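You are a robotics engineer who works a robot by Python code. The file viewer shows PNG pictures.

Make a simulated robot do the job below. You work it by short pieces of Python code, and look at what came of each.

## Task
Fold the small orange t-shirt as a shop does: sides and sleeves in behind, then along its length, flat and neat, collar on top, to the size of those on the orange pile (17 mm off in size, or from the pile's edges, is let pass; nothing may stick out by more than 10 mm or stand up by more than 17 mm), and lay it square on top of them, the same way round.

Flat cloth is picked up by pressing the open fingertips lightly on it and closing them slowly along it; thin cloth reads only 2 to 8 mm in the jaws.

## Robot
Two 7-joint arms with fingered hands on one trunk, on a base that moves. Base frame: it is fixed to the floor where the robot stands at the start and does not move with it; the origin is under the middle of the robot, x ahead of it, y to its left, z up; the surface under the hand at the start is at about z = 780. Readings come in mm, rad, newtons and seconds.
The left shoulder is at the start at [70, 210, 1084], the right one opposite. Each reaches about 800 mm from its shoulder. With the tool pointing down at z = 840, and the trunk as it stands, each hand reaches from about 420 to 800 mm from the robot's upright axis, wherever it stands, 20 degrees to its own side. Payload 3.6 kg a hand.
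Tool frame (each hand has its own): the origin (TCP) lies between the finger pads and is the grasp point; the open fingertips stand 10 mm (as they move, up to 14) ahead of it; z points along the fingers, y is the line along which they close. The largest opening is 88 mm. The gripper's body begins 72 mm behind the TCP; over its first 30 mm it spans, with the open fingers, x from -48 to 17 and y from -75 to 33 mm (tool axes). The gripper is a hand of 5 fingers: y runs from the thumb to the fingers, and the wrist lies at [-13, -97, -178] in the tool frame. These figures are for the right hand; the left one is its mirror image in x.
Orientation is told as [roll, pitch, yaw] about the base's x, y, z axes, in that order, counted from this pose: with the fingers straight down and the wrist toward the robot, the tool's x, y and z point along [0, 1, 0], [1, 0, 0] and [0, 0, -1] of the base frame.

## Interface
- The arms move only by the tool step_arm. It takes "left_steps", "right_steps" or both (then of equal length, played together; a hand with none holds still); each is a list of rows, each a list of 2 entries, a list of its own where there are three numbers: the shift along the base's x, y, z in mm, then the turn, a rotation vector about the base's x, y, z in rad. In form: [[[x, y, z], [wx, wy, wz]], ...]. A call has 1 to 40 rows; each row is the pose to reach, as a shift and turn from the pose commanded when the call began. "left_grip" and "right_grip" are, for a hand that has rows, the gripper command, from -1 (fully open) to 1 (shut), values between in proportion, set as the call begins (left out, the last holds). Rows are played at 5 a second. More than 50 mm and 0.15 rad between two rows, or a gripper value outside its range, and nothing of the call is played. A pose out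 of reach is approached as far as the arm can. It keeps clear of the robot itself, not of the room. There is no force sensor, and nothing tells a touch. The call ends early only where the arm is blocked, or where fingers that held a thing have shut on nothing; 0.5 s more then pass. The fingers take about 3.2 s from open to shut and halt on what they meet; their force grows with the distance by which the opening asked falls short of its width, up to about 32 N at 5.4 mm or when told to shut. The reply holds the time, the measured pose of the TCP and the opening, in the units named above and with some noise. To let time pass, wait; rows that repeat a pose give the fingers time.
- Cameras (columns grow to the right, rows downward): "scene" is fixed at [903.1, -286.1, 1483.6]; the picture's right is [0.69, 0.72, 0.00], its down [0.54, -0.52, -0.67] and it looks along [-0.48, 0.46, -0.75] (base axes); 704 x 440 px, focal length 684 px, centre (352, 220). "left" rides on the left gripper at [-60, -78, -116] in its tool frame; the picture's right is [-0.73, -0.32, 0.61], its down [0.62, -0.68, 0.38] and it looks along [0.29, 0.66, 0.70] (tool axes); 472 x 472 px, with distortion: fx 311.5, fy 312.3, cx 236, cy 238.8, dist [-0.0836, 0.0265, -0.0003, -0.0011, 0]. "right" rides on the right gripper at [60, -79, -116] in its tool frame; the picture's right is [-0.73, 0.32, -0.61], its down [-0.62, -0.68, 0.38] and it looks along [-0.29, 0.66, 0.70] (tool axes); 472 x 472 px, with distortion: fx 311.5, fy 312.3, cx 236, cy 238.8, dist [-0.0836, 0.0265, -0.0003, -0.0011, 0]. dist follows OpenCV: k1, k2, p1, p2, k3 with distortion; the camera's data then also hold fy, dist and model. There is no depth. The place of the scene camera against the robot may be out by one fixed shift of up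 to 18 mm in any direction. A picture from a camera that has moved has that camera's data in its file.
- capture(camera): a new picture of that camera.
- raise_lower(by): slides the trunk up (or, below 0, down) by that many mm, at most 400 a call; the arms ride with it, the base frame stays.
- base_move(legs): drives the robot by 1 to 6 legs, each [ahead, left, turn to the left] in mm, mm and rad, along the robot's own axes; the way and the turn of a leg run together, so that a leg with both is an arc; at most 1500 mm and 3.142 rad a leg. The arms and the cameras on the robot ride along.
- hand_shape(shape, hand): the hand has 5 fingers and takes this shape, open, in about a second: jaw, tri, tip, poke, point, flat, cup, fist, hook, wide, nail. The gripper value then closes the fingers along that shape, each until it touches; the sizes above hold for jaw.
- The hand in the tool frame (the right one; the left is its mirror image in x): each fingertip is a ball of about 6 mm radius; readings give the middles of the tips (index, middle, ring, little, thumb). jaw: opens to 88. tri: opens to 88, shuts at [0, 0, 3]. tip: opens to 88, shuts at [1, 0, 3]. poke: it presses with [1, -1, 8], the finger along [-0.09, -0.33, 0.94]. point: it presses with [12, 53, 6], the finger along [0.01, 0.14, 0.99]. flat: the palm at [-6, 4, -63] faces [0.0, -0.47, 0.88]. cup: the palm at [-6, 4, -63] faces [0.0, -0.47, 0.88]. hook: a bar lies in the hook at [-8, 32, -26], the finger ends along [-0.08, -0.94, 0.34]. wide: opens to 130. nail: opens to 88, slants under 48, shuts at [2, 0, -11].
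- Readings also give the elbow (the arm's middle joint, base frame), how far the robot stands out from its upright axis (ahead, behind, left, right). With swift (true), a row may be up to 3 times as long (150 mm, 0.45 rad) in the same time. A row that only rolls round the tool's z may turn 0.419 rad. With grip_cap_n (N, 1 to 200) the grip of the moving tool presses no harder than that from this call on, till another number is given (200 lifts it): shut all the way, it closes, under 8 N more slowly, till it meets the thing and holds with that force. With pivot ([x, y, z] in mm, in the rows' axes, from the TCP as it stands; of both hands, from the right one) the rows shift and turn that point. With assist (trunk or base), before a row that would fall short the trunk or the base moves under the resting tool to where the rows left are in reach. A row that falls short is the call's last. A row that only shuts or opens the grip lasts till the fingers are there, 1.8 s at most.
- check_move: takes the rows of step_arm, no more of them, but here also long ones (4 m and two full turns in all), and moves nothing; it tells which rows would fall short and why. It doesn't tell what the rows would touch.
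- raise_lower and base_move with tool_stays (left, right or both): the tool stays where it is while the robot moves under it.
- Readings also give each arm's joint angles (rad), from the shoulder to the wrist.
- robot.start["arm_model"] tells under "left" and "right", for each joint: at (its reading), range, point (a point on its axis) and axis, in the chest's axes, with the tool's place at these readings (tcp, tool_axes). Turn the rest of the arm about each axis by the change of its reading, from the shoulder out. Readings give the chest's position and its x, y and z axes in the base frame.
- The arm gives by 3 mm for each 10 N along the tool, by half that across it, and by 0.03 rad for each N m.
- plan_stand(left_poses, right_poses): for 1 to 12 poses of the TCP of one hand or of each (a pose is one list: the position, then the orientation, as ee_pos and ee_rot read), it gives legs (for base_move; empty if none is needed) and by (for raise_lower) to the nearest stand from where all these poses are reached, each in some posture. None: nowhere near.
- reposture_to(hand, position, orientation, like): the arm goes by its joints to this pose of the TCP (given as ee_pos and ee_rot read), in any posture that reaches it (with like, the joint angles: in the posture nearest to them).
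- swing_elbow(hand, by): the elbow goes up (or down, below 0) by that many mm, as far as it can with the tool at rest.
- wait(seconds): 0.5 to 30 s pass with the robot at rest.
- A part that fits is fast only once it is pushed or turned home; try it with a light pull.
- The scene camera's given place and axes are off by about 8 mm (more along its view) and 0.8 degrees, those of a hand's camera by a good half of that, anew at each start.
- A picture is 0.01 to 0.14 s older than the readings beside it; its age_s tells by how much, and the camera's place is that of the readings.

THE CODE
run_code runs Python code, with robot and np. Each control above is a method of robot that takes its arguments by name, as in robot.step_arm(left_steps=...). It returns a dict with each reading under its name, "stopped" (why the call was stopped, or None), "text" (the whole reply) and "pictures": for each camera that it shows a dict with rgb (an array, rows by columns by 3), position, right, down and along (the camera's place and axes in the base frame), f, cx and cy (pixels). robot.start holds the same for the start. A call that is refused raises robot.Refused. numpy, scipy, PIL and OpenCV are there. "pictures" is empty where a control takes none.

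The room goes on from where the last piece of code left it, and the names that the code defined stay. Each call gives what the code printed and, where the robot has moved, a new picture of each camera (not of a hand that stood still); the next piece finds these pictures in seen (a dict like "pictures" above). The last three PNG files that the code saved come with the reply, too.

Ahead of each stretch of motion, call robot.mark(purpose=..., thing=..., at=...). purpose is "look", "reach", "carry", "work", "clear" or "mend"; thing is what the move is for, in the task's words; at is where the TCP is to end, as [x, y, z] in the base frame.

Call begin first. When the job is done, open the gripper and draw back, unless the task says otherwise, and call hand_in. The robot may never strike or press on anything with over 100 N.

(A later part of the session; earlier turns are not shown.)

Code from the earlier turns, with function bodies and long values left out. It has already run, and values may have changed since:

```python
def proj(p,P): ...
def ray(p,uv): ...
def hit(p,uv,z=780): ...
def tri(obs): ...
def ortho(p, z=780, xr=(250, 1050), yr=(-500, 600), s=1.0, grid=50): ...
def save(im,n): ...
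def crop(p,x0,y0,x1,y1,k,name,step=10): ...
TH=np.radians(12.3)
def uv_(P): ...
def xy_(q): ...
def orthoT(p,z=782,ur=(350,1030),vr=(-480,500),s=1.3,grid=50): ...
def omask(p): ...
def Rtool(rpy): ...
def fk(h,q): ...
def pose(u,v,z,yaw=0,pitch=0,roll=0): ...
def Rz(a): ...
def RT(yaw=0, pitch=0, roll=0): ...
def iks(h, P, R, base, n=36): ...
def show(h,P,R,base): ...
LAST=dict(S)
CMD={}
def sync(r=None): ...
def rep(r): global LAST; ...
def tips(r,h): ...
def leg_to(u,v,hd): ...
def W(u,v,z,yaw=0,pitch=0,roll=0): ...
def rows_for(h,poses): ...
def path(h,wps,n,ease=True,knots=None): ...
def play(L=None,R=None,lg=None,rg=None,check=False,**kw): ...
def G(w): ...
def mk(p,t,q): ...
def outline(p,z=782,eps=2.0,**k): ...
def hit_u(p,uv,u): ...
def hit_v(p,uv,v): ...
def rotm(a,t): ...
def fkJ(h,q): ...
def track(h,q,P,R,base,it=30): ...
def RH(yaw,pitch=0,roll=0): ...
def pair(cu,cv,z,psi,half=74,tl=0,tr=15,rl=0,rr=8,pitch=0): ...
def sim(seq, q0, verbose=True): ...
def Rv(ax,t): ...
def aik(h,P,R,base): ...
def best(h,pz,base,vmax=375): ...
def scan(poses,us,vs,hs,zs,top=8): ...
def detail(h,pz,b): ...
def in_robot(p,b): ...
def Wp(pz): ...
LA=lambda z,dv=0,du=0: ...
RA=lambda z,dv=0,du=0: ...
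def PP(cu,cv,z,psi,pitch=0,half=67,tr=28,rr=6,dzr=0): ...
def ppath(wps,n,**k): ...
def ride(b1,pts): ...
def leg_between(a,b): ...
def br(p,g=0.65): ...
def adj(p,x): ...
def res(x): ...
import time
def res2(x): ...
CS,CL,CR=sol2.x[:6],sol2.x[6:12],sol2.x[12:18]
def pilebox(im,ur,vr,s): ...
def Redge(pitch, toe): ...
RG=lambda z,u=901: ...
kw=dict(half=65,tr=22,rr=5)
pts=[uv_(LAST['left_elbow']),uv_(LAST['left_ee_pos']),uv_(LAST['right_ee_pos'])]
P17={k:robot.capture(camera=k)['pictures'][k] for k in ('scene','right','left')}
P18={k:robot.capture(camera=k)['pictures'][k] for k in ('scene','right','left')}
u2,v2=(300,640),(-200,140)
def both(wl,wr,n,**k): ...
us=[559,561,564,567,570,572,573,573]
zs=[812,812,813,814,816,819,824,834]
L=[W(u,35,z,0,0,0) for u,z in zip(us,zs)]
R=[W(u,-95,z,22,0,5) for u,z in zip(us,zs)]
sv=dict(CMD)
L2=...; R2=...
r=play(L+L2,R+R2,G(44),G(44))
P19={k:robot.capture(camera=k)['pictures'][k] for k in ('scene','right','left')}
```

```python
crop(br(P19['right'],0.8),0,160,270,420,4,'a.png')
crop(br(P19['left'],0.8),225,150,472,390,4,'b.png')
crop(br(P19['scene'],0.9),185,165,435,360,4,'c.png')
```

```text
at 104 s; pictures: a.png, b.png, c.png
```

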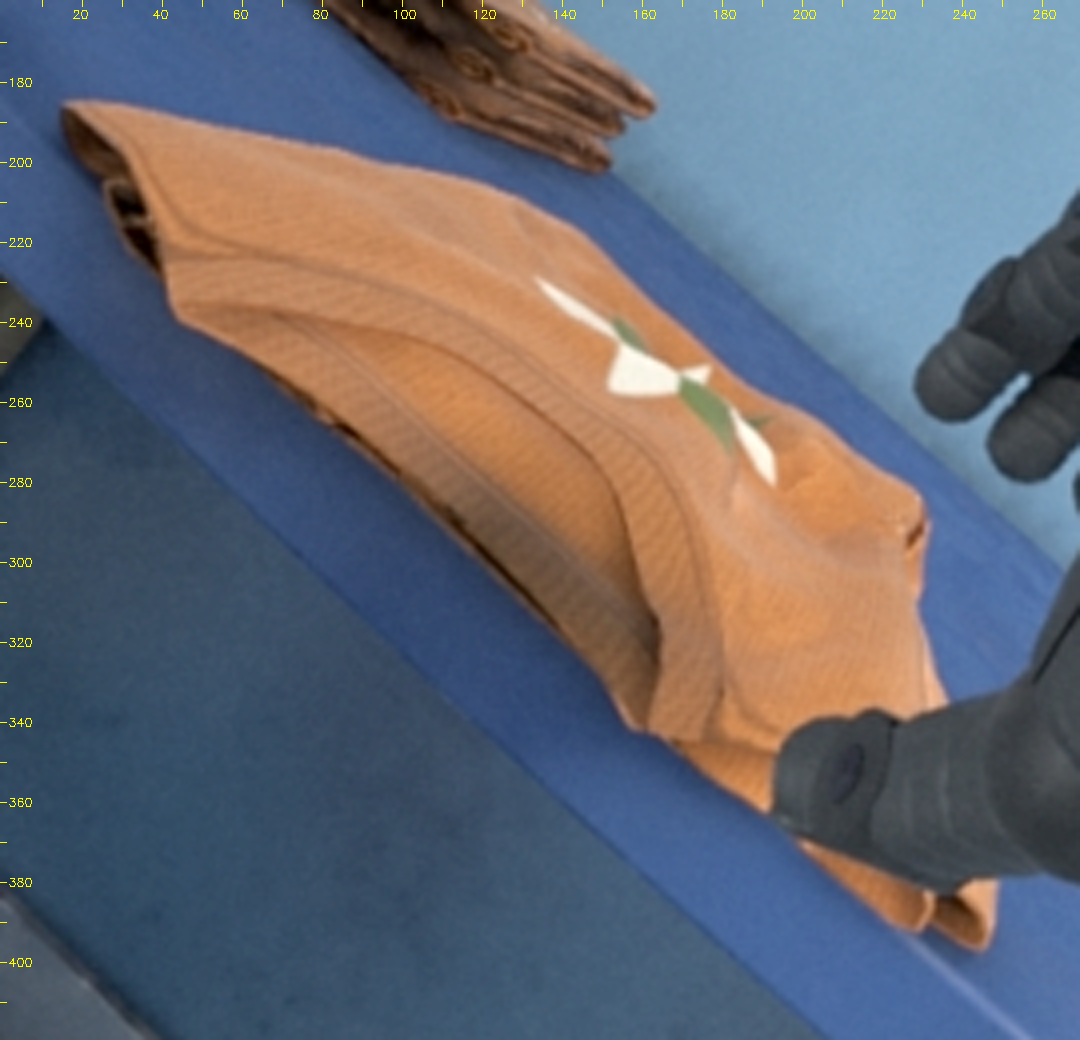

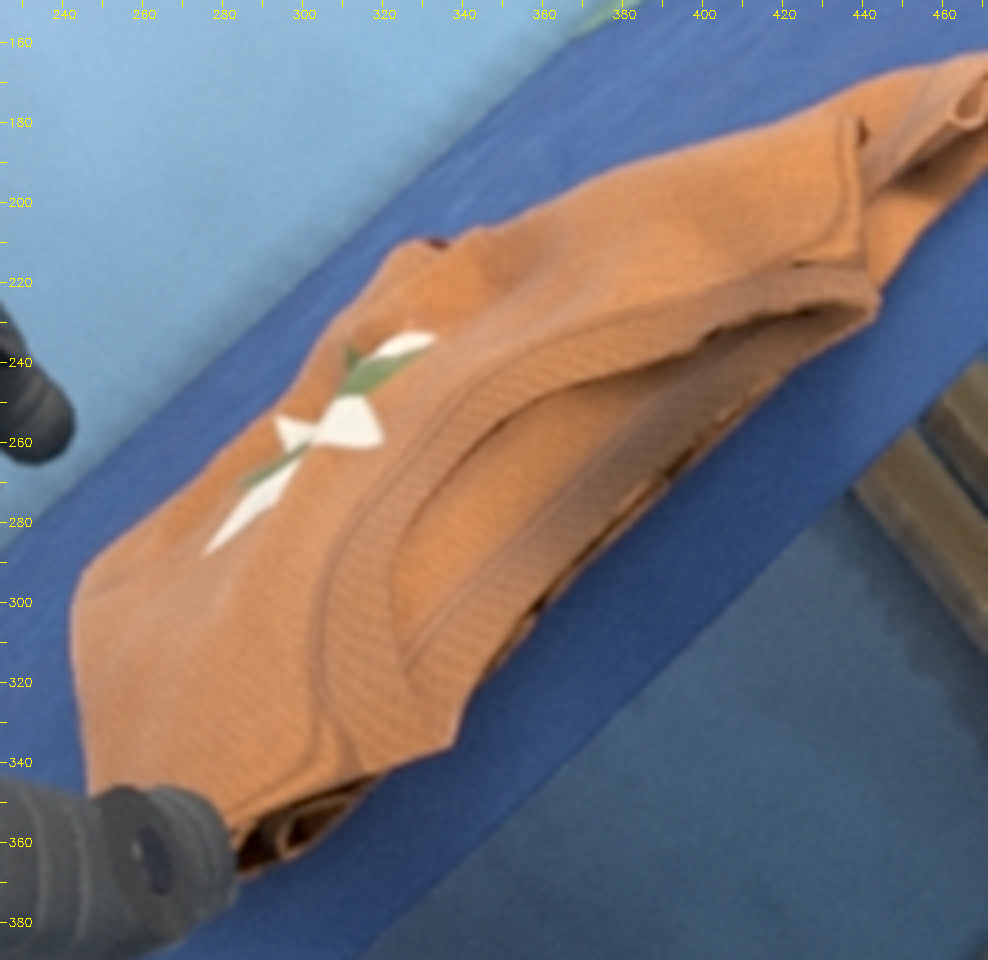

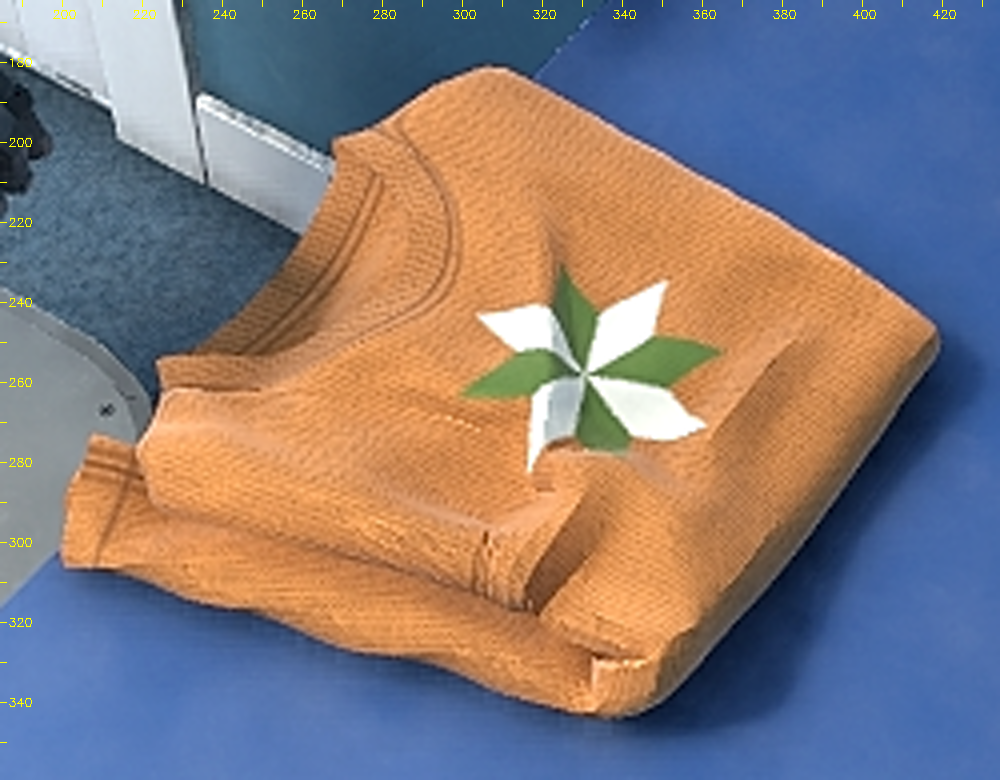

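```python
def cams(P): return adj(P['scene'],CS),adj(P['left'],CL),adj(P['right'],CR)
s,l,rr_=cams(P19)
for n,o in [('L tip',[(s,(267.5,199.5)),(l,(337,336)),(rr_,(44,239))]),('R tip',[(s,(224,254)),(l,(444,227)),(rr_,(159,342))]),
 ('hem L',[(l,(294,362)),(rr_,(27,206))]),('hem R flap',[(s,(207,273)),(l,(465,181))]),('shoulder R',[(s,(220,285)),(l,(438,179))]),('shoulder L',[(s,(305,182)),(rr_,(16,186))]),
 ('star',[(s,(330.5,258)),(l,(303,258))]),('neck bit',[(l,(390,270)),(rr_,(112,288))])]:
    X,e=tri(o); print(n,uv_(X).round(0),[x.tolist() for x in e])
print('edge top',uv_(hit(rr_,[[228,394],[256,420]],780)).round(0).tolist(),'edge bottom',hit_u(rr_,[[60,285],[140,352]],391).round(0).tolist())
```

```text
L tip [355.  13. 788.] [[-0.5, 1.0], [-0.7, -0.1], [-0.6, -1.8]]
R tip [367. -92. 785.] [[-0.0, -0.1], [0.2, 0.3], [0.3, -0.2]]
hem L [365.  43. 791.] [[-1.0, -1.3], [-1.2, 0.8]]
hem R flap [ 375. -132.  794.] [[-0.0, -0.0], [0.0, -0.0]]
shoulder R [ 405. -139.  799.] [[0.6, -0.2], [1.0, -0.6]]
shoulder L [379.  70. 791.] [[0.0, -0.3], [0.1, 0.4]]
star [496. -30. 805.] [[1.3, -1.4], [2.2, -0.5]]
neck bit [366. -43. 790.] [[-0.2, -0.2], [-0.2, 0.1]]
edge top [[388.0, -156.0, 780.0], [386.0, -183.0, 780.0]] edge bottom [[391.0, -3.0, 752.0], [391.0, -85.0, 757.0]]
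at 104 s; pictures: none, as the robot has not moved
```

```python
def TH_(u,v,z,w,yaw,pitch,roll=0):  # pose with the thumb tip's middle at (u,v,z)
    R=RH(yaw,pitch,roll); P=np.array([u,v,z])-R@np.array([0,-(w/2+6.7),2.5]); return (xy_(P),Rz(TH)@R)
wl=[TH_(340,57,792,36,-10,-50),TH_(362,56,770,36,-8,-50),TH_(379,56,769,36,-8,-50),TH_(380,56,789,36,-8,-50)]
L=path('left',wl,13,knots=np.array([0,0.35,0.58,0.78,1.0]),ease=False)
play(L,None,check=True)
mk('mend','small orange t-shirt',uv_(wl[-1][0]))
r=play(L,None,G(36))
P20={k:robot.capture(camera=k)['pictures'][k] for k in ('scene','right','left')}
crop(br(P20['right'],0.8),0,110,200,310,5,'a.png')
crop(br(P20['left'],0.8),190,210,400,400,5,'b.png')
```

```text
every row is in reach
left fingertips at the last pose, as now bent (base frame): [[395.0, 133.0, 829.0], [394.0, 147.0, 829.0], [391.0, 161.0, 831.0], [383.0, 174.0, 839.0], [358.0, 136.0, 785.0]]
t 106.7 stopped None
left uvz [394.5  54.1 809.3] rpy [ -0.1 -49.8  -8. ] open 33.8 elbow [120. 368. 923.] q [0.85, 0.75, -1.583, 2.056, -0.717, -1.225, 1.745]
right uvz [ 314.6 -107.9  849.8] rpy [  0.3 -44.8  19.8] open 43.2 elbow [ 127. -468.  990.] q [1.148, 0.915, -1.904, 2.412, -0.607, -1.253, 1.759]
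base [-131.6  -33.4] 0.42 chest z 1084.0 out [560.0, 270.0, 460.0, 510.0]
  err left [ 0.7  0.  -0.2] tips [[-4.9, 23.6, 3.8], [8.7, 24.0, 4.7], [23.0, 24.9, 0.3], [36.0, 25.8, -10.0], [0.1, -23.8, 2.3]]
  err right [-0.4  0.1 -0.2] tips [[5.5, 28.4, 3.7], [-9.1, 28.4, 3.0], [-23.3, 29.4, 0.5], [-36.2, 29.5, -9.5], [-0.1, -28.7, 2.8]]
at 107 s; pictures: scene, left, a.png, b.png
```

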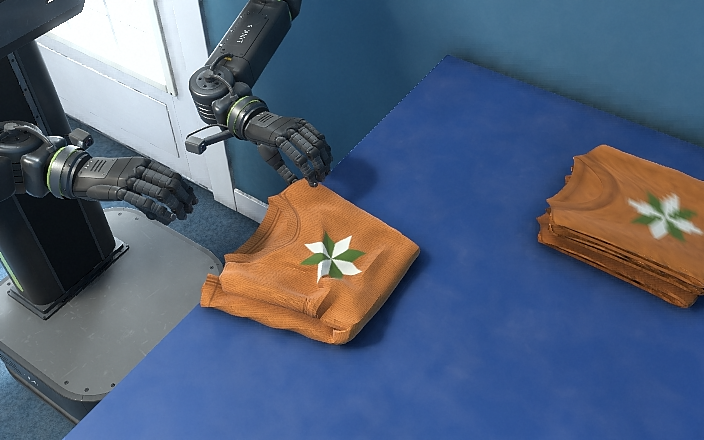

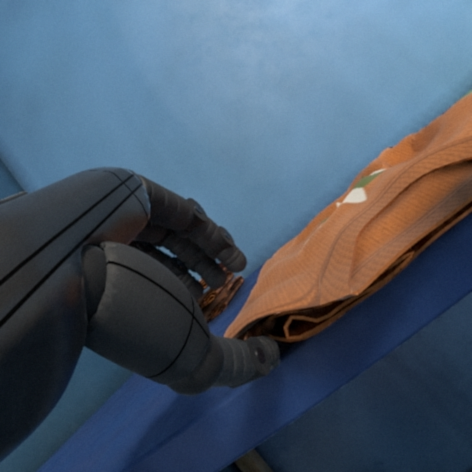

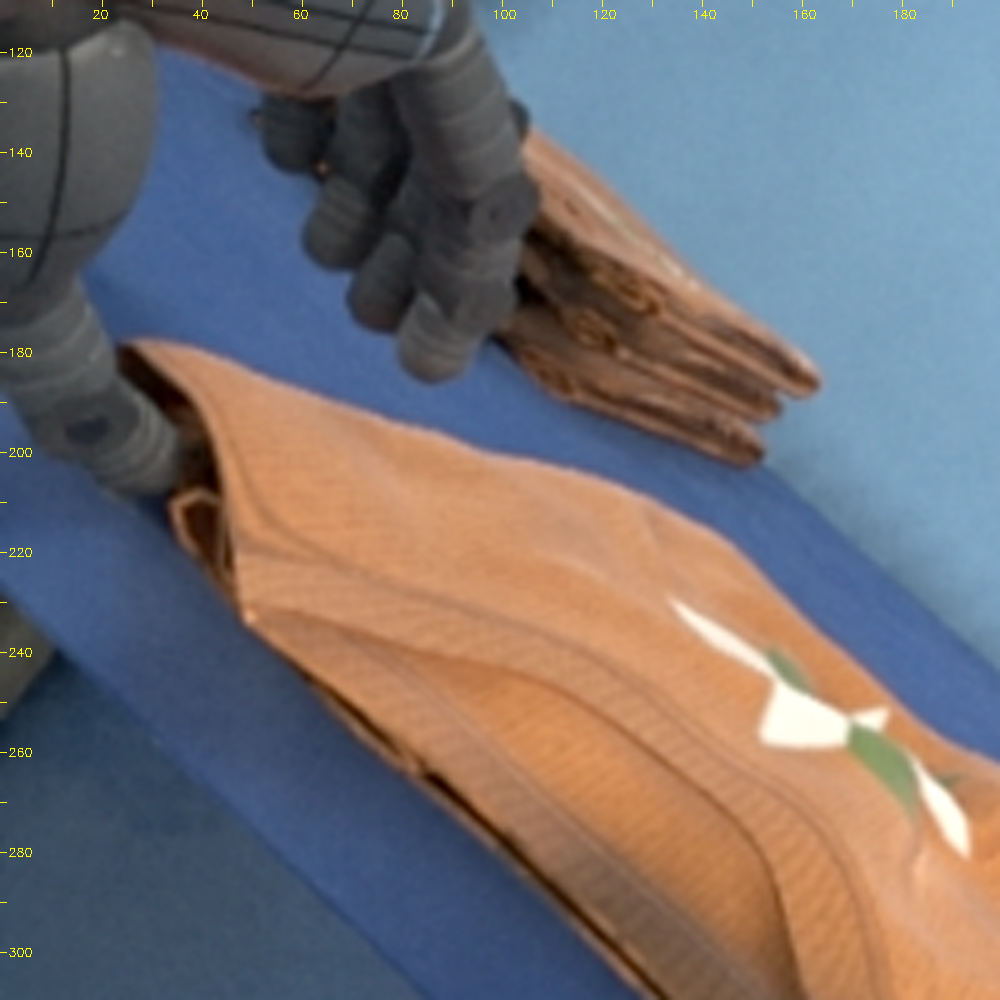

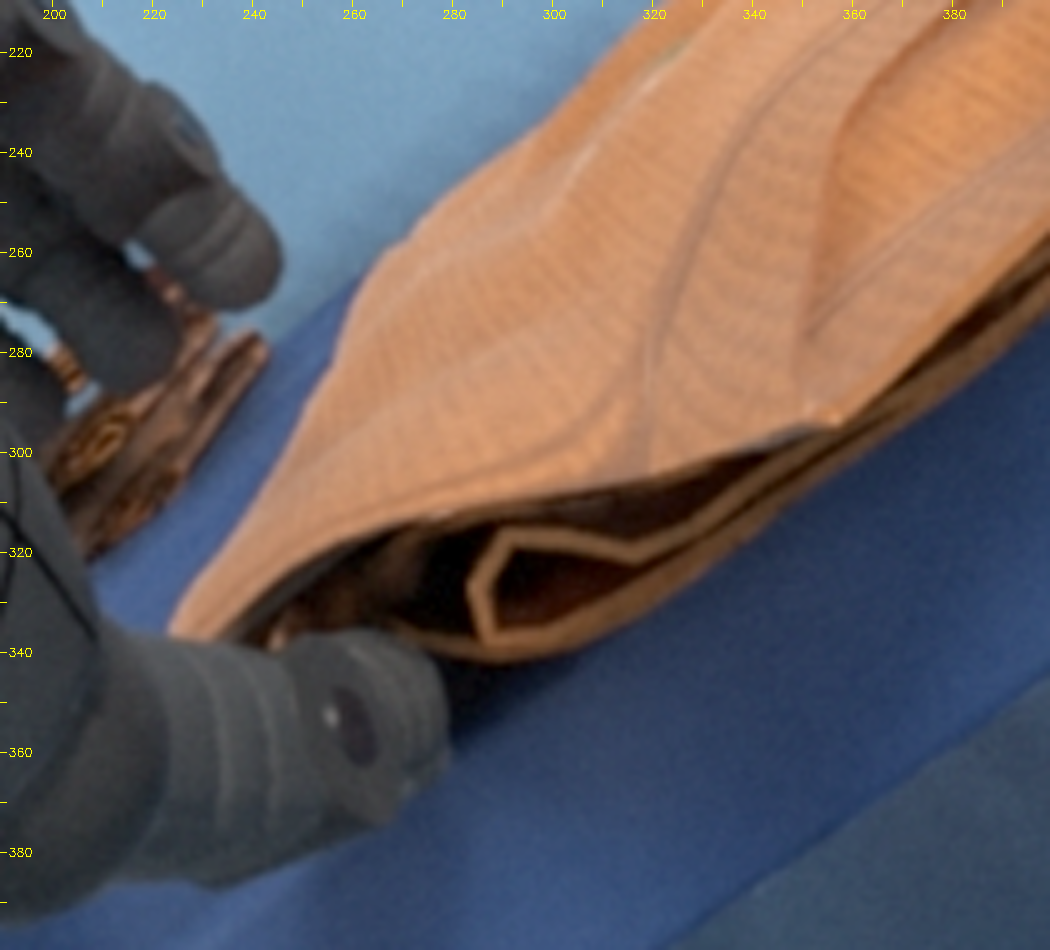

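```python
wl=[TH_(381,60,794,36,-8,-50),TH_(385,61,799,36,-8,-50),TH_(392,61,802,36,-8,-50),TH_(397,61,803,36,-8,-50)]
r=play(wl,None)
P21={k:robot.capture(camera=k)['pictures'][k] for k in ('scene','right','left')}
crop(br(P21['right'],0.7),0,110,200,310,5,'a.png')
crop(br(P21['left'],0.6),190,230,400,420,5,'b.png')
```

```text
t 107.8 stopped None
left uvz [411.5  59.1 822.7] rpy [ -0.1 -49.8  -8.1] open 33.8 elbow [125. 370. 931.] q [0.883, 0.761, -1.55, 2.044, -0.667, -1.183, 1.731]
right uvz [ 314.7 -107.9  849.8] rpy [  0.3 -44.8  19.8] open 43.2 elbow [ 127. -468.  990.] q [1.148, 0.915, -1.904, 2.412, -0.607, -1.253, 1.759]
base [-131.6  -33.4] 0.42 chest z 1084.0 out [570.0, 270.0, 460.0, 510.0]
  err left [ 0.7  0.  -0.8] tips [[-4.9, 23.6, 3.8], [8.7, 24.0, 4.7], [23.0, 24.9, 0.3], [36.0, 25.8, -10.0], [0.1, -23.8, 2.3]]
  err right [-0.3  0.1 -0.2] tips [[5.5, 28.4, 3.7], [-9.1, 28.4, 3.0], [-23.3, 29.4, 0.5], [-36.2, 29.5, -9.5], [-0.1, -28.7, 2.8]]
at 108 s; pictures: scene, left, a.png, b.png
```

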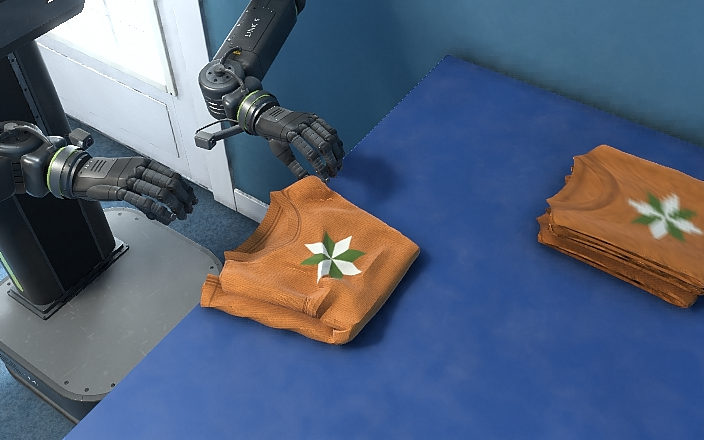

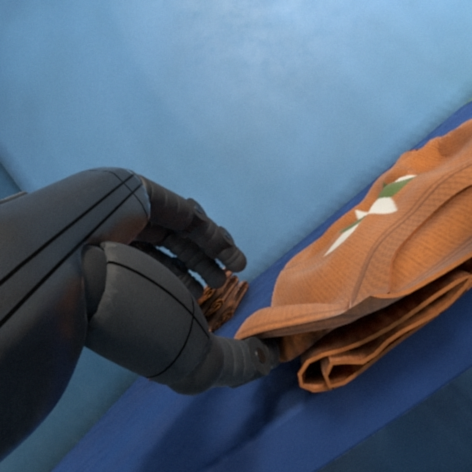

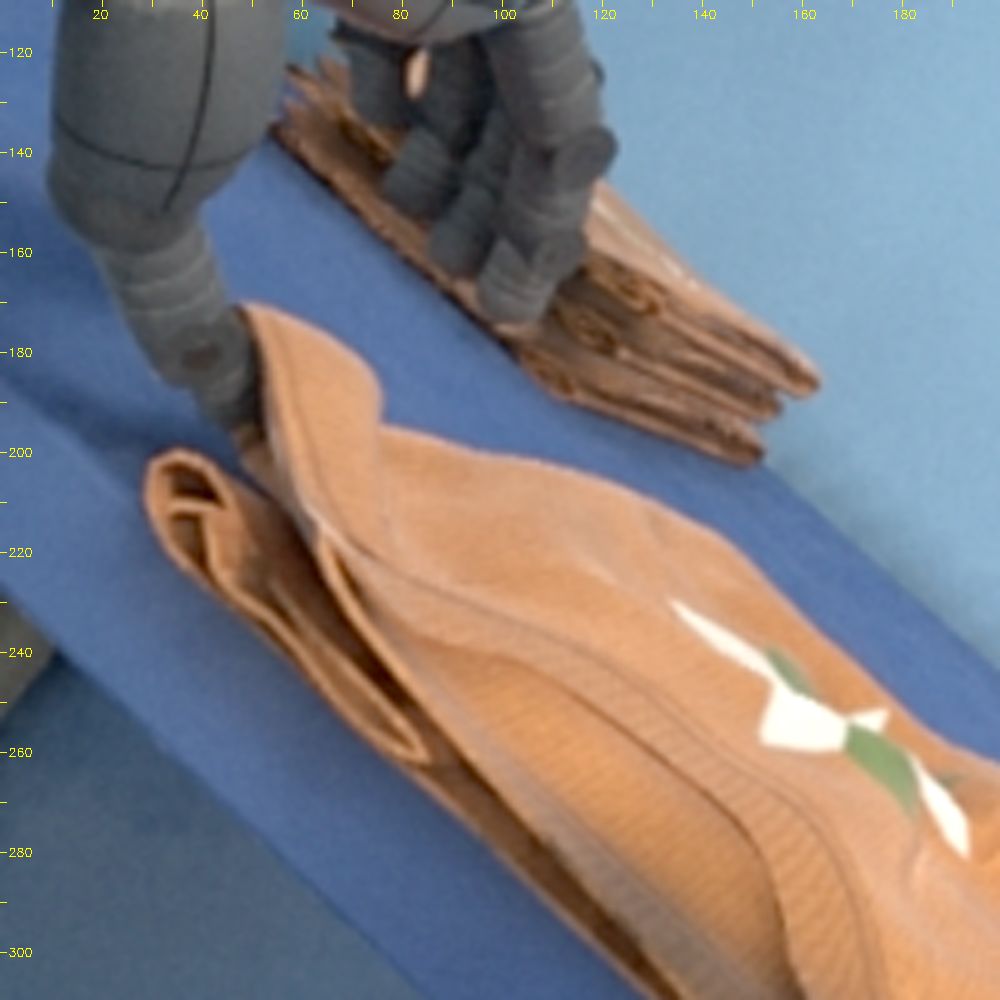

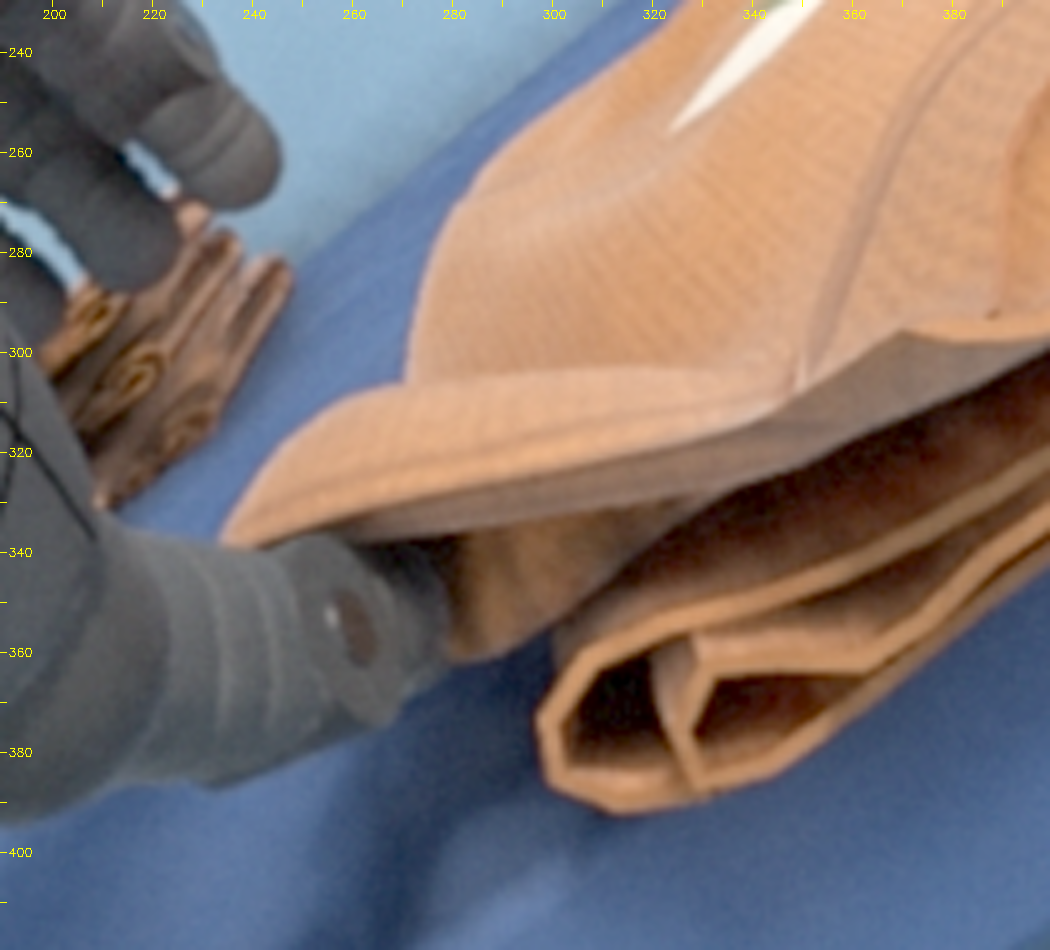

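```python
wl=[TH_(397,61,803,w,-8,-50) for w in (32,27,22,17,12,9,8,8)]
sv=dict(CMD); CMD['left']=wl[-1]; L2=path('left',[W(408,60,835,-8,-48),W(432,56,880,-8,-42)],7); CMD.update(sv)
r=play(wl+L2,None,1)
P22={k:robot.capture(camera=k)['pictures'][k] for k in ('scene','right','left')}
crop(br(P22['right'],0.7),0,130,280,420,3,'a.png')
crop(br(P22['scene'],0.9),185,110,435,360,4,'b.png')
```

```text
t 111.3 stopped None
left uvz [432.4  56.1 880.3] rpy [ -0.1 -42.   -8. ] open 0.0 elbow [150. 372. 972.] q [1.075, 0.77, -1.482, 2.119, -0.248, -1.196, 1.536]
right uvz [ 314.7 -107.9  849.9] rpy [  0.3 -44.8  19.8] open 43.2 elbow [ 127. -468.  990.] q [1.148, 0.915, -1.904, 2.414, -0.606, -1.253, 1.758]
base [-131.6  -33.4] 0.42 chest z 1083.6 out [580.0, 270.0, 470.0, 510.0]
  err left [0.4 0.1 0.3] tips [[-6.7, 2.5, 3.4], [10.0, 0.8, 4.0], [22.8, -2.1, -0.2], [36.0, -0.6, -9.5], [0.0, -5.3, 2.5]]
  err right [-0.3  0.1 -0.1] tips [[5.5, 28.4, 3.7], [-9.1, 28.4, 3.0], [-23.3, 29.4, 0.5], [-36.2, 29.5, -9.5], [-0.1, -28.7, 2.8]]
at 111 s; pictures: scene, left, a.png, b.png
```

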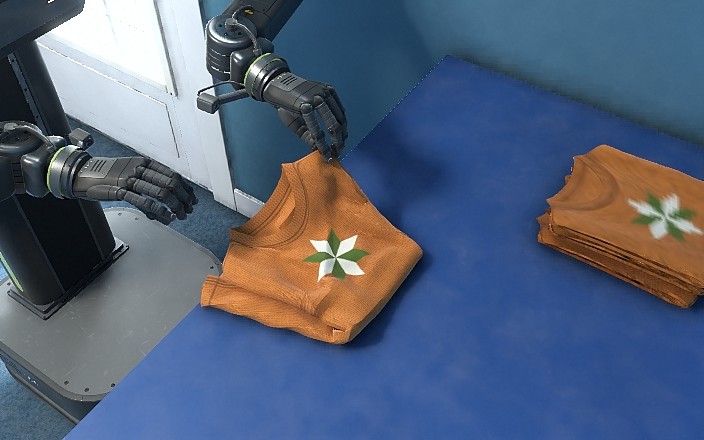

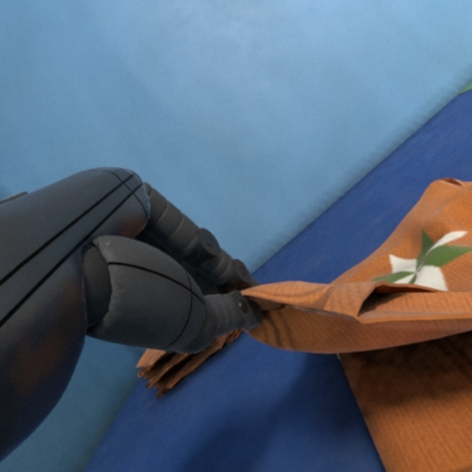

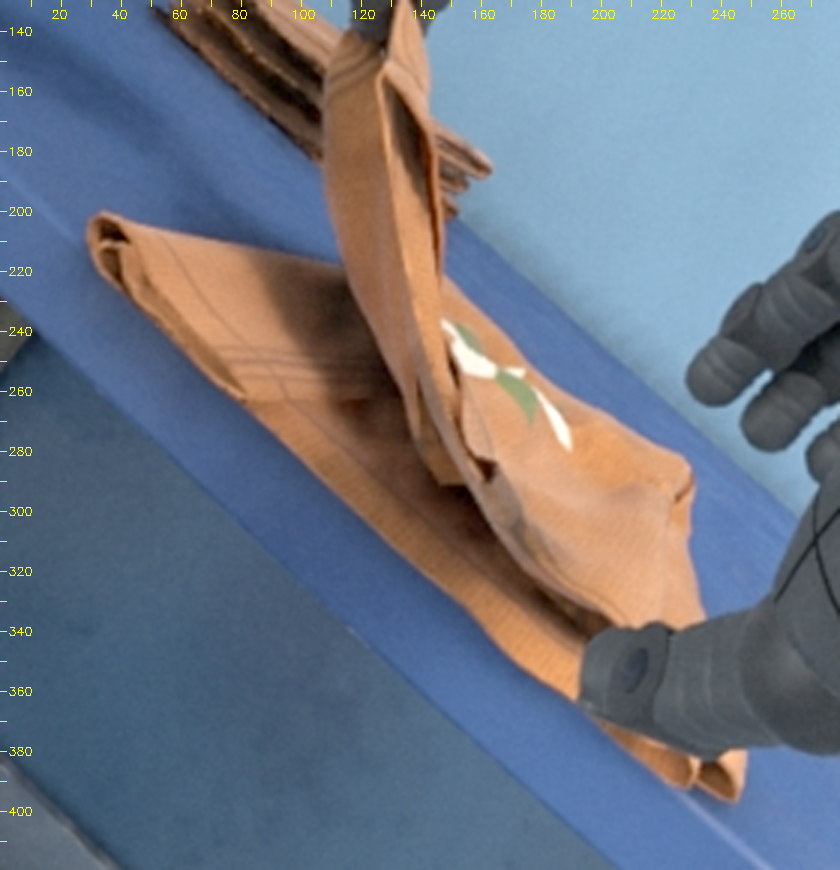

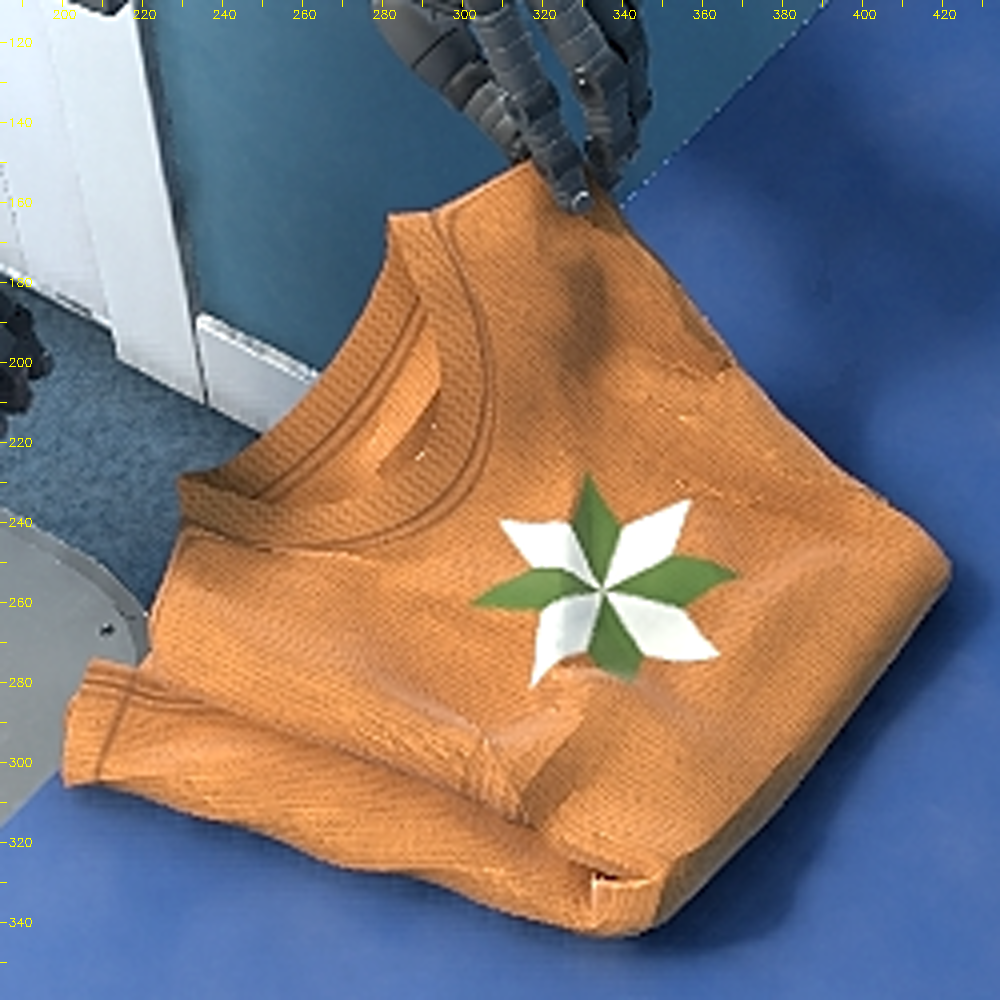

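```python
s,l,rr_=cams(P22)
crop(br(P22['right'],0.6),120,240,260,400,6,'a.png')
for n,o in [('R tip',[(s,(229,229)),(rr_,(156,292))]),('R tip2',[(s,(229,229)),(rr_,(163,288))]),('neck seam',[(s,(230,243)),(rr_,(172,318))]),('L tip',[(s,(281.5,163)),(rr_,(127,155))])]:
    X,e=tri(o); print(n,uv_(X).round(0),[x.tolist() for x in e])
for z in (795,805,815): print(z,uv_(hit(s,[[229,229],[230,243],[222,262],[222,272]],z)).round(0).tolist(),uv_(hit(rr_,[[172,318],[182,328],[197,340]],z)).round(0).tolist())
```

```text
R tip [361. -70. 811.] [[0.3, -0.5], [0.4, 1.1]]
R tip2 [364. -72. 815.] [[0.5, -0.8], [0.6, 1.7]]
neck seam [373. -86. 802.] [[-1.1, 1.4], [-1.2, -3.1]]
L tip [383.  19. 867.] [[-0.2, 1.4], [-0.3, -2.6]]
795 [[351.0, -61.0, 795.0], [368.0, -79.0, 795.0], [380.0, -109.0, 795.0], [391.0, -121.0, 795.0]] [[389.0, -87.0, 795.0], [388.0, -98.0, 795.0], [390.0, -112.0, 795.0]]
805 [[358.0, -67.0, 805.0], [374.0, -85.0, 805.0], [386.0, -114.0, 805.0], [397.0, -126.0, 805.0]] [[362.0, -88.0, 805.0], [361.0, -98.0, 805.0], [363.0, -110.0, 805.0]]
815 [[364.0, -73.0, 815.0], [381.0, -90.0, 815.0], [393.0, -119.0, 815.0], [403.0, -131.0, 815.0]] [[334.0, -90.0, 815.0], [333.0, -98.0, 815.0], [335.0, -109.0, 815.0]]
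at 111 s; pictures: a.png
```

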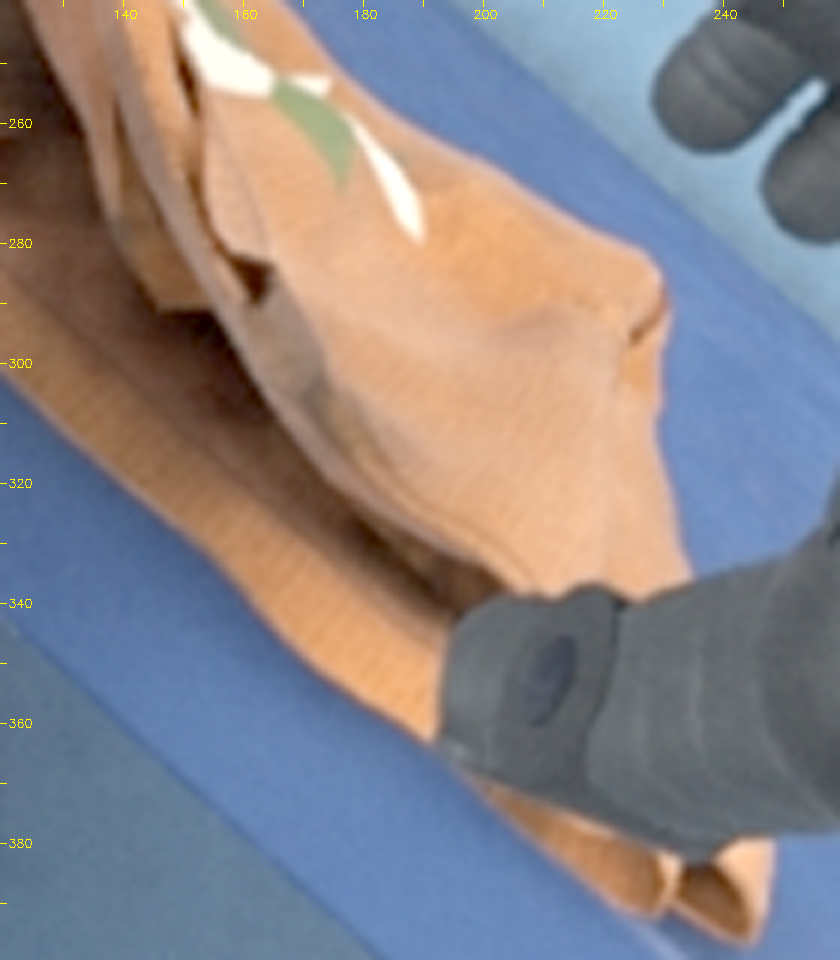

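```python
wr=[TH_(335,-95,806,36,14,-50),TH_(358,-89,795,36,12,-50),TH_(376,-88,795,36,12,-50),TH_(391,-88,800,36,12,-50)]
R=path('right',wr,11,knots=np.array([0,0.3,0.55,0.78,1.0]),ease=False)
play(None,R,check=True)
mk('mend','small orange t-shirt',uv_(wr[-1][0]))
r=play(None,R,None,G(36))
P23={k:robot.capture(camera=k)['pictures'][k] for k in ('scene','right','left')}
crop(br(P23['right'],0.7),60,200,300,440,4,'a.png')
crop(br(P23['scene'],0.9),150,110,435,360,3,'b.png')
```

```text
every row is in reach
right fingertips at the last pose, as now bent (base frame): [[431.0, 17.0, 839.0], [436.0, 4.0, 840.0], [440.0, -10.0, 842.0], [439.0, -25.0, 849.0], [399.0, -3.0, 796.0]]
t 117.6 stopped None
left uvz [432.8  56.3 879.9] rpy [ -0.1 -42.   -8. ] open 0.0 elbow [150. 372. 972.] q [1.072, 0.768, -1.484, 2.115, -0.253, -1.194, 1.539]
right uvz [405.2 -85.2 820. ] rpy [ -0.1 -49.9  12.3] open 37.1 elbow [ 130. -415.  914.] q [0.826, 0.695, -1.504, 2.025, -0.693, -1.143, 1.676]
base [-131.6  -33.4] 0.42 chest z 1084.9 out [580.0, 270.0, 470.0, 450.0]
  err left [ 0.8  0.3 -0.1] tips [[-6.7, 2.5, 3.4], [10.0, 0.8, 4.0], [22.8, -2.1, -0.2], [36.0, -0.6, -9.5], [0.0, -5.3, 2.5]]
  err right [ 0.5 -0.1 -0.5] tips [[4.9, 24.2, 2.6], [-9.3, 23.9, 2.7], [-22.3, 23.9, 0.3], [-35.9, 26.9, -10.1], [-0.1, -25.5, 1.5]]
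at 118 s; pictures: scene, right, a.png, b.png
```

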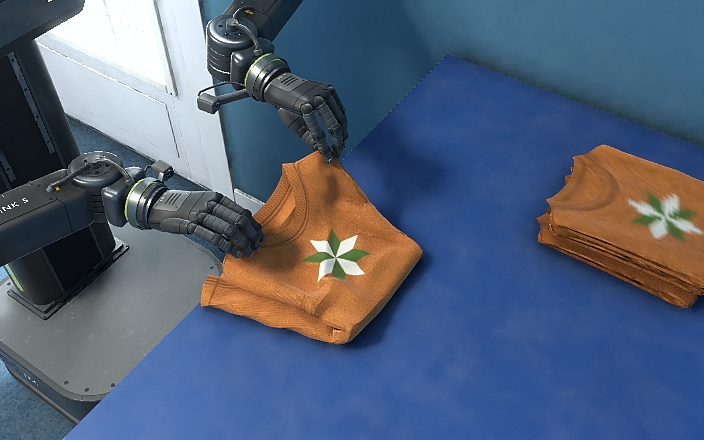

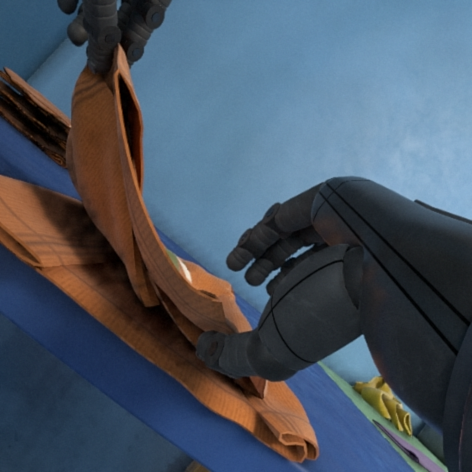

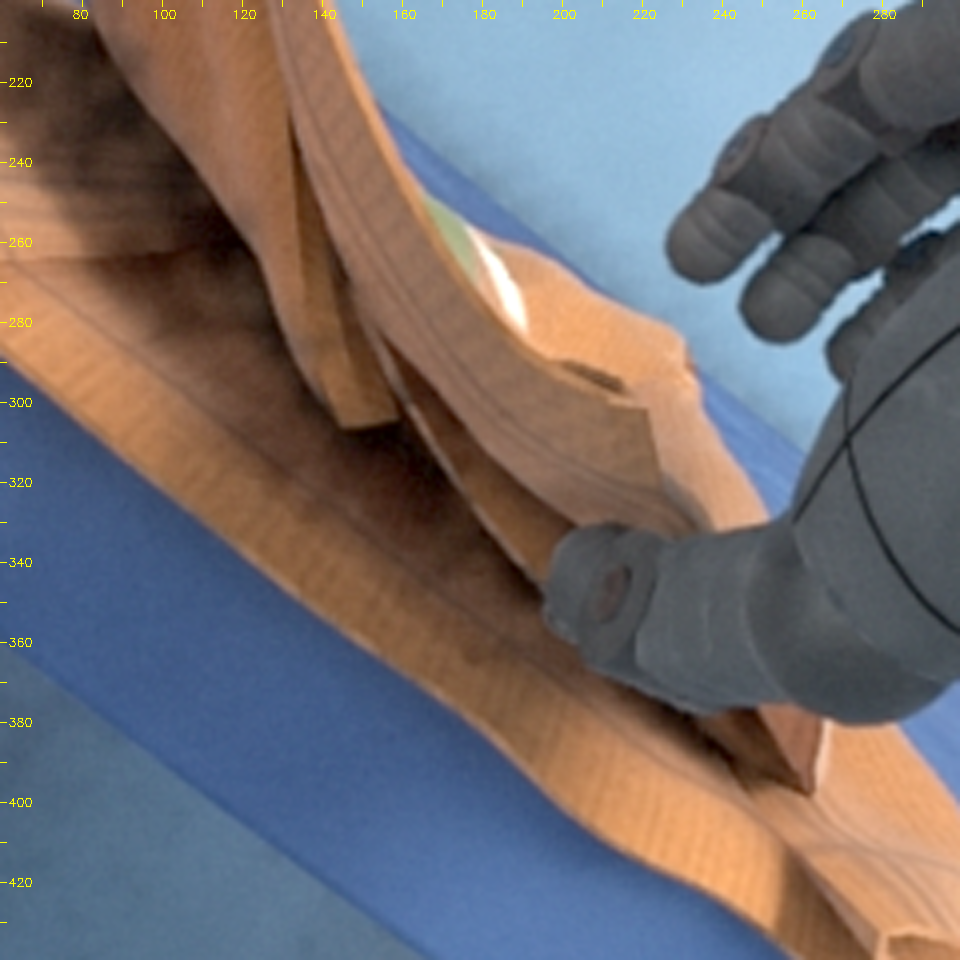

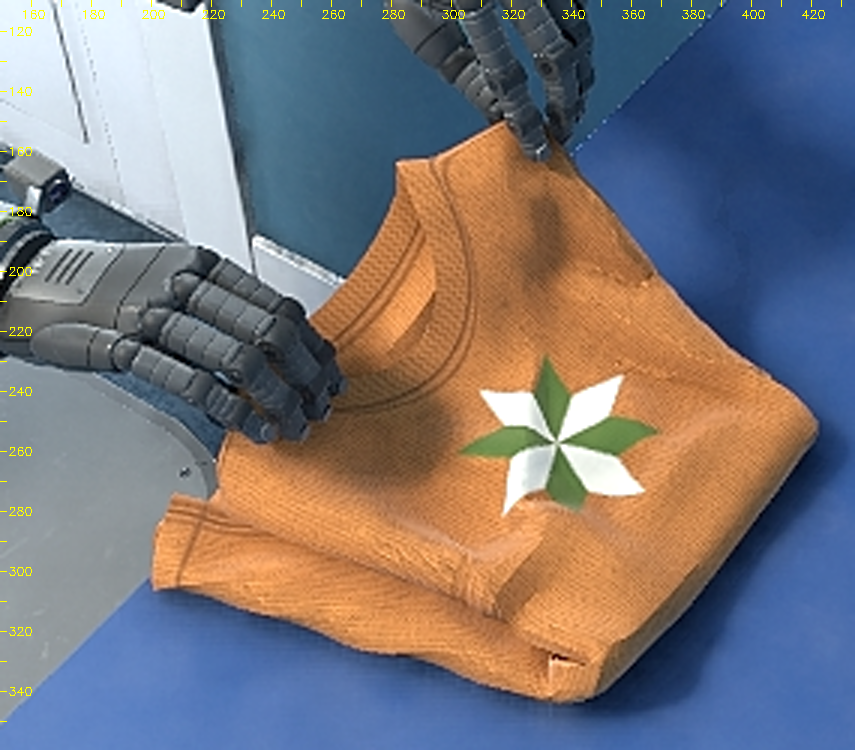

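```python
wr=[TH_(391,-88,800,w,12,-50) for w in (32,27,22,17,12,9,8,8)]
wl=[CMD['left']]*8
sv=dict(CMD); CMD['right']=wr[-1]
kn=np.array([0,0.3,0.62,1.0])
R2=path('right',[W(428,-96,862,12,-44),W(495,-100,935,12,-32),W(575,-101,988,12,-18)],14,knots=kn)
L2=path('left',[W(442,58,893,-8,-40),W(500,61,942,-8,-32),W(575,62,988,-8,-18)],14,knots=kn)
CMD.update(sv)
play(wl+L2,wr+R2,check=True)
mk('mend','small orange t-shirt',[575,-101,988])
r=play(wl+L2,wr+R2,None,1)
```

```text
every row is in reach
left fingertips at the last pose, as now bent (base frame): [[554.0, 178.0, 985.0], [551.0, 193.0, 984.0], [546.0, 206.0, 987.0], [544.0, 219.0, 997.0], [546.0, 183.0, 983.0]]
right fingertips at the last pose, as now bent (base frame): [[603.0, 38.0, 992.0], [609.0, 26.0, 992.0], [614.0, 13.0, 995.0], [619.0, 1.0, 1005.0], [563.0, 15.0, 978.0]]
t 122.6 stopped None
left uvz [576.2  62.1 987.7] rpy [ -0.1 -17.9  -8.3] open 0.0 elbow [ 222.  297. 1079.] q [1.529, 0.483, -1.36, 1.375, 0.813, -1.049, 0.859]
right uvz [ 575.5 -100.1  987.3] rpy [ -0.1 -17.9  11.9] open 0.0 elbow [ 229. -350. 1080.] q [1.534, 0.454, -1.365, 1.358, 0.834, -1.025, 0.827]
base [-131.6  -33.4] 0.42 chest z 1084.4 out [740.0, 270.0, 400.0, 390.0]
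  err left [ 1.2  0.1 -0.3] tips [[-5.7, 4.2, 3.7], [10.0, 0.8, 4.0], [22.8, -2.1, -0.2], [36.0, -0.6, -9.5], [-1.4, -3.2, 2.0]]
  err right [ 0.5  0.9 -0.7] tips [[5.6, 0.3, 3.2], [-8.9, 0.5, 4.1], [-22.8, -1.2, 0.6], [-36.2, -0.1, -10.3], [-0.1, -5.0, 2.5]]
at 123 s; pictures: scene, right, left
```

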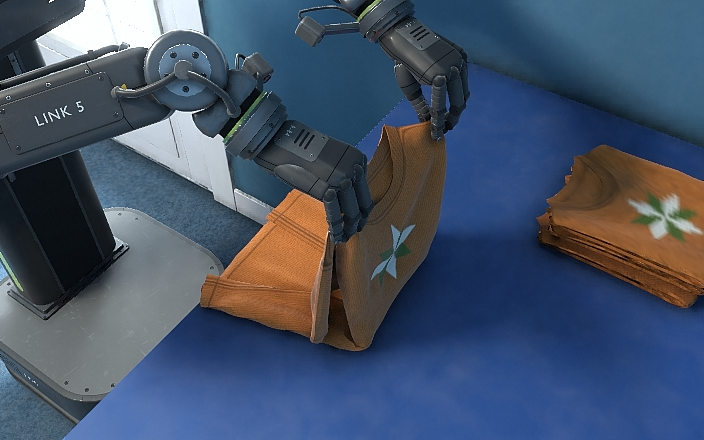

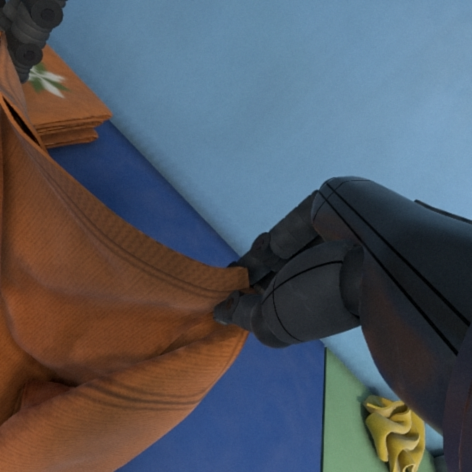

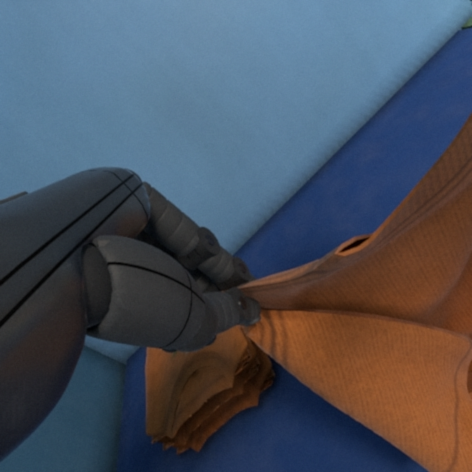

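```python
mk('mend','small orange t-shirt',[792,62,800])
r=robot.base_move(legs=[leg_to(110,-50,0)],tool_stays='both'); rep(r); sync()
L,R=both([W(640,62,950,-8,-10),W(720,62,875,-8,0),W(775,62,822,-8,6),W(795,62,803,-8,8)],[W(640,-101,950,12,-10),W(720,-101,875,12,0),W(775,-101,822,12,6),W(795,-101,803,12,8)],16)
play(L,R,check=True)
```

```text
t 128.4 stopped None
left uvz [575.4  63.6 987.7] rpy [  0.3 -17.8  -8.1] open 0.0 elbow [ 387.  385. 1126.] q [1.777, 0.911, -1.599, 2.438, 0.803, -1.417, 1.466]
right uvz [575.1 -99.6 987.8] rpy [ -0.2 -17.7  12.1] open 0.0 elbow [ 426. -435. 1146.] q [1.831, 0.696, -1.653, 2.365, 0.81, -1.421, 1.56]
base [105.9 -48.6] 0.13 chest z 1083.3 out [490.0, 270.0, 500.0, 450.0]
every row is in reach
left fingertips at the last pose, as now bent (base frame): [[767.0, 224.0, 799.0], [763.0, 239.0, 799.0], [760.0, 252.0, 803.0], [762.0, 265.0, 813.0], [760.0, 228.0, 801.0]]
right fingertips at the last pose, as now bent (base frame): [[797.0, 77.0, 800.0], [801.0, 62.0, 799.0], [807.0, 49.0, 802.0], [814.0, 38.0, 813.0], [794.0, 68.0, 802.0]]
at 128 s; pictures: scene
```

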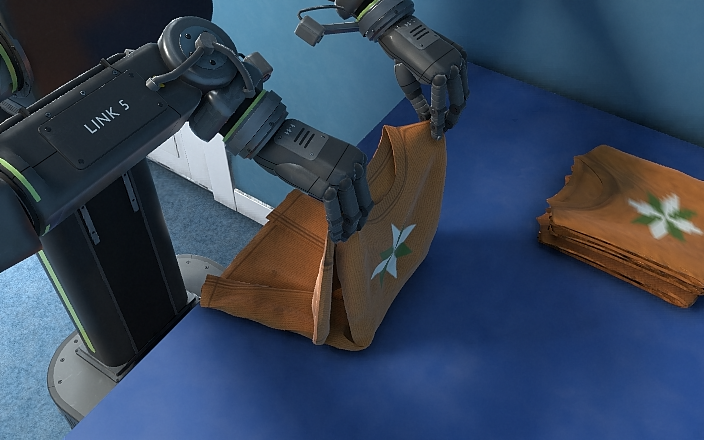

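```python
r=play(L,R)
P24={k:robot.capture(camera=k)['pictures'][k] for k in ('scene','right','left')}
u3,v3=(340,860),(-240,200)
save(orthoT(br(adj(P24['scene'],CS),0.9),z=790,ur=u3,vr=v3,s=2,grid=20),'a.png')
```

```text
t 132.1 stopped None
left uvz [795.5  61.4 803.1] rpy [ 0.   8.  -8.1] open 0.0 elbow [ 478.  234. 1054.] q [1.487, 0.332, -1.738, 0.981, 1.311, -0.934, 0.637]
right uvz [ 795.5 -101.1  802.6] rpy [ 0.   8.  12.2] open 0.0 elbow [ 486. -287. 1054.] q [1.492, 0.182, -1.768, 0.871, 1.363, -0.918, 0.599]
base [105.9 -48.5] 0.13 chest z 1083.5 out [730.0, 270.0, 350.0, 310.0]
  err left [ 0.5 -0.6  0.1] tips [[-5.6, 4.8, 4.4], [10.0, 0.8, 4.0], [22.8, -2.1, -0.2], [36.0, -0.6, -9.5], [-1.2, -0.5, 2.2]]
  err right [ 0.5 -0.1 -0.4] tips [[6.2, 1.8, 3.0], [-8.9, 0.5, 4.1], [-22.8, -1.2, 0.6], [-36.2, -0.1, -10.3], [-0.1, -3.3, 1.7]]
at 132 s; pictures: scene, right, left, a.png
```

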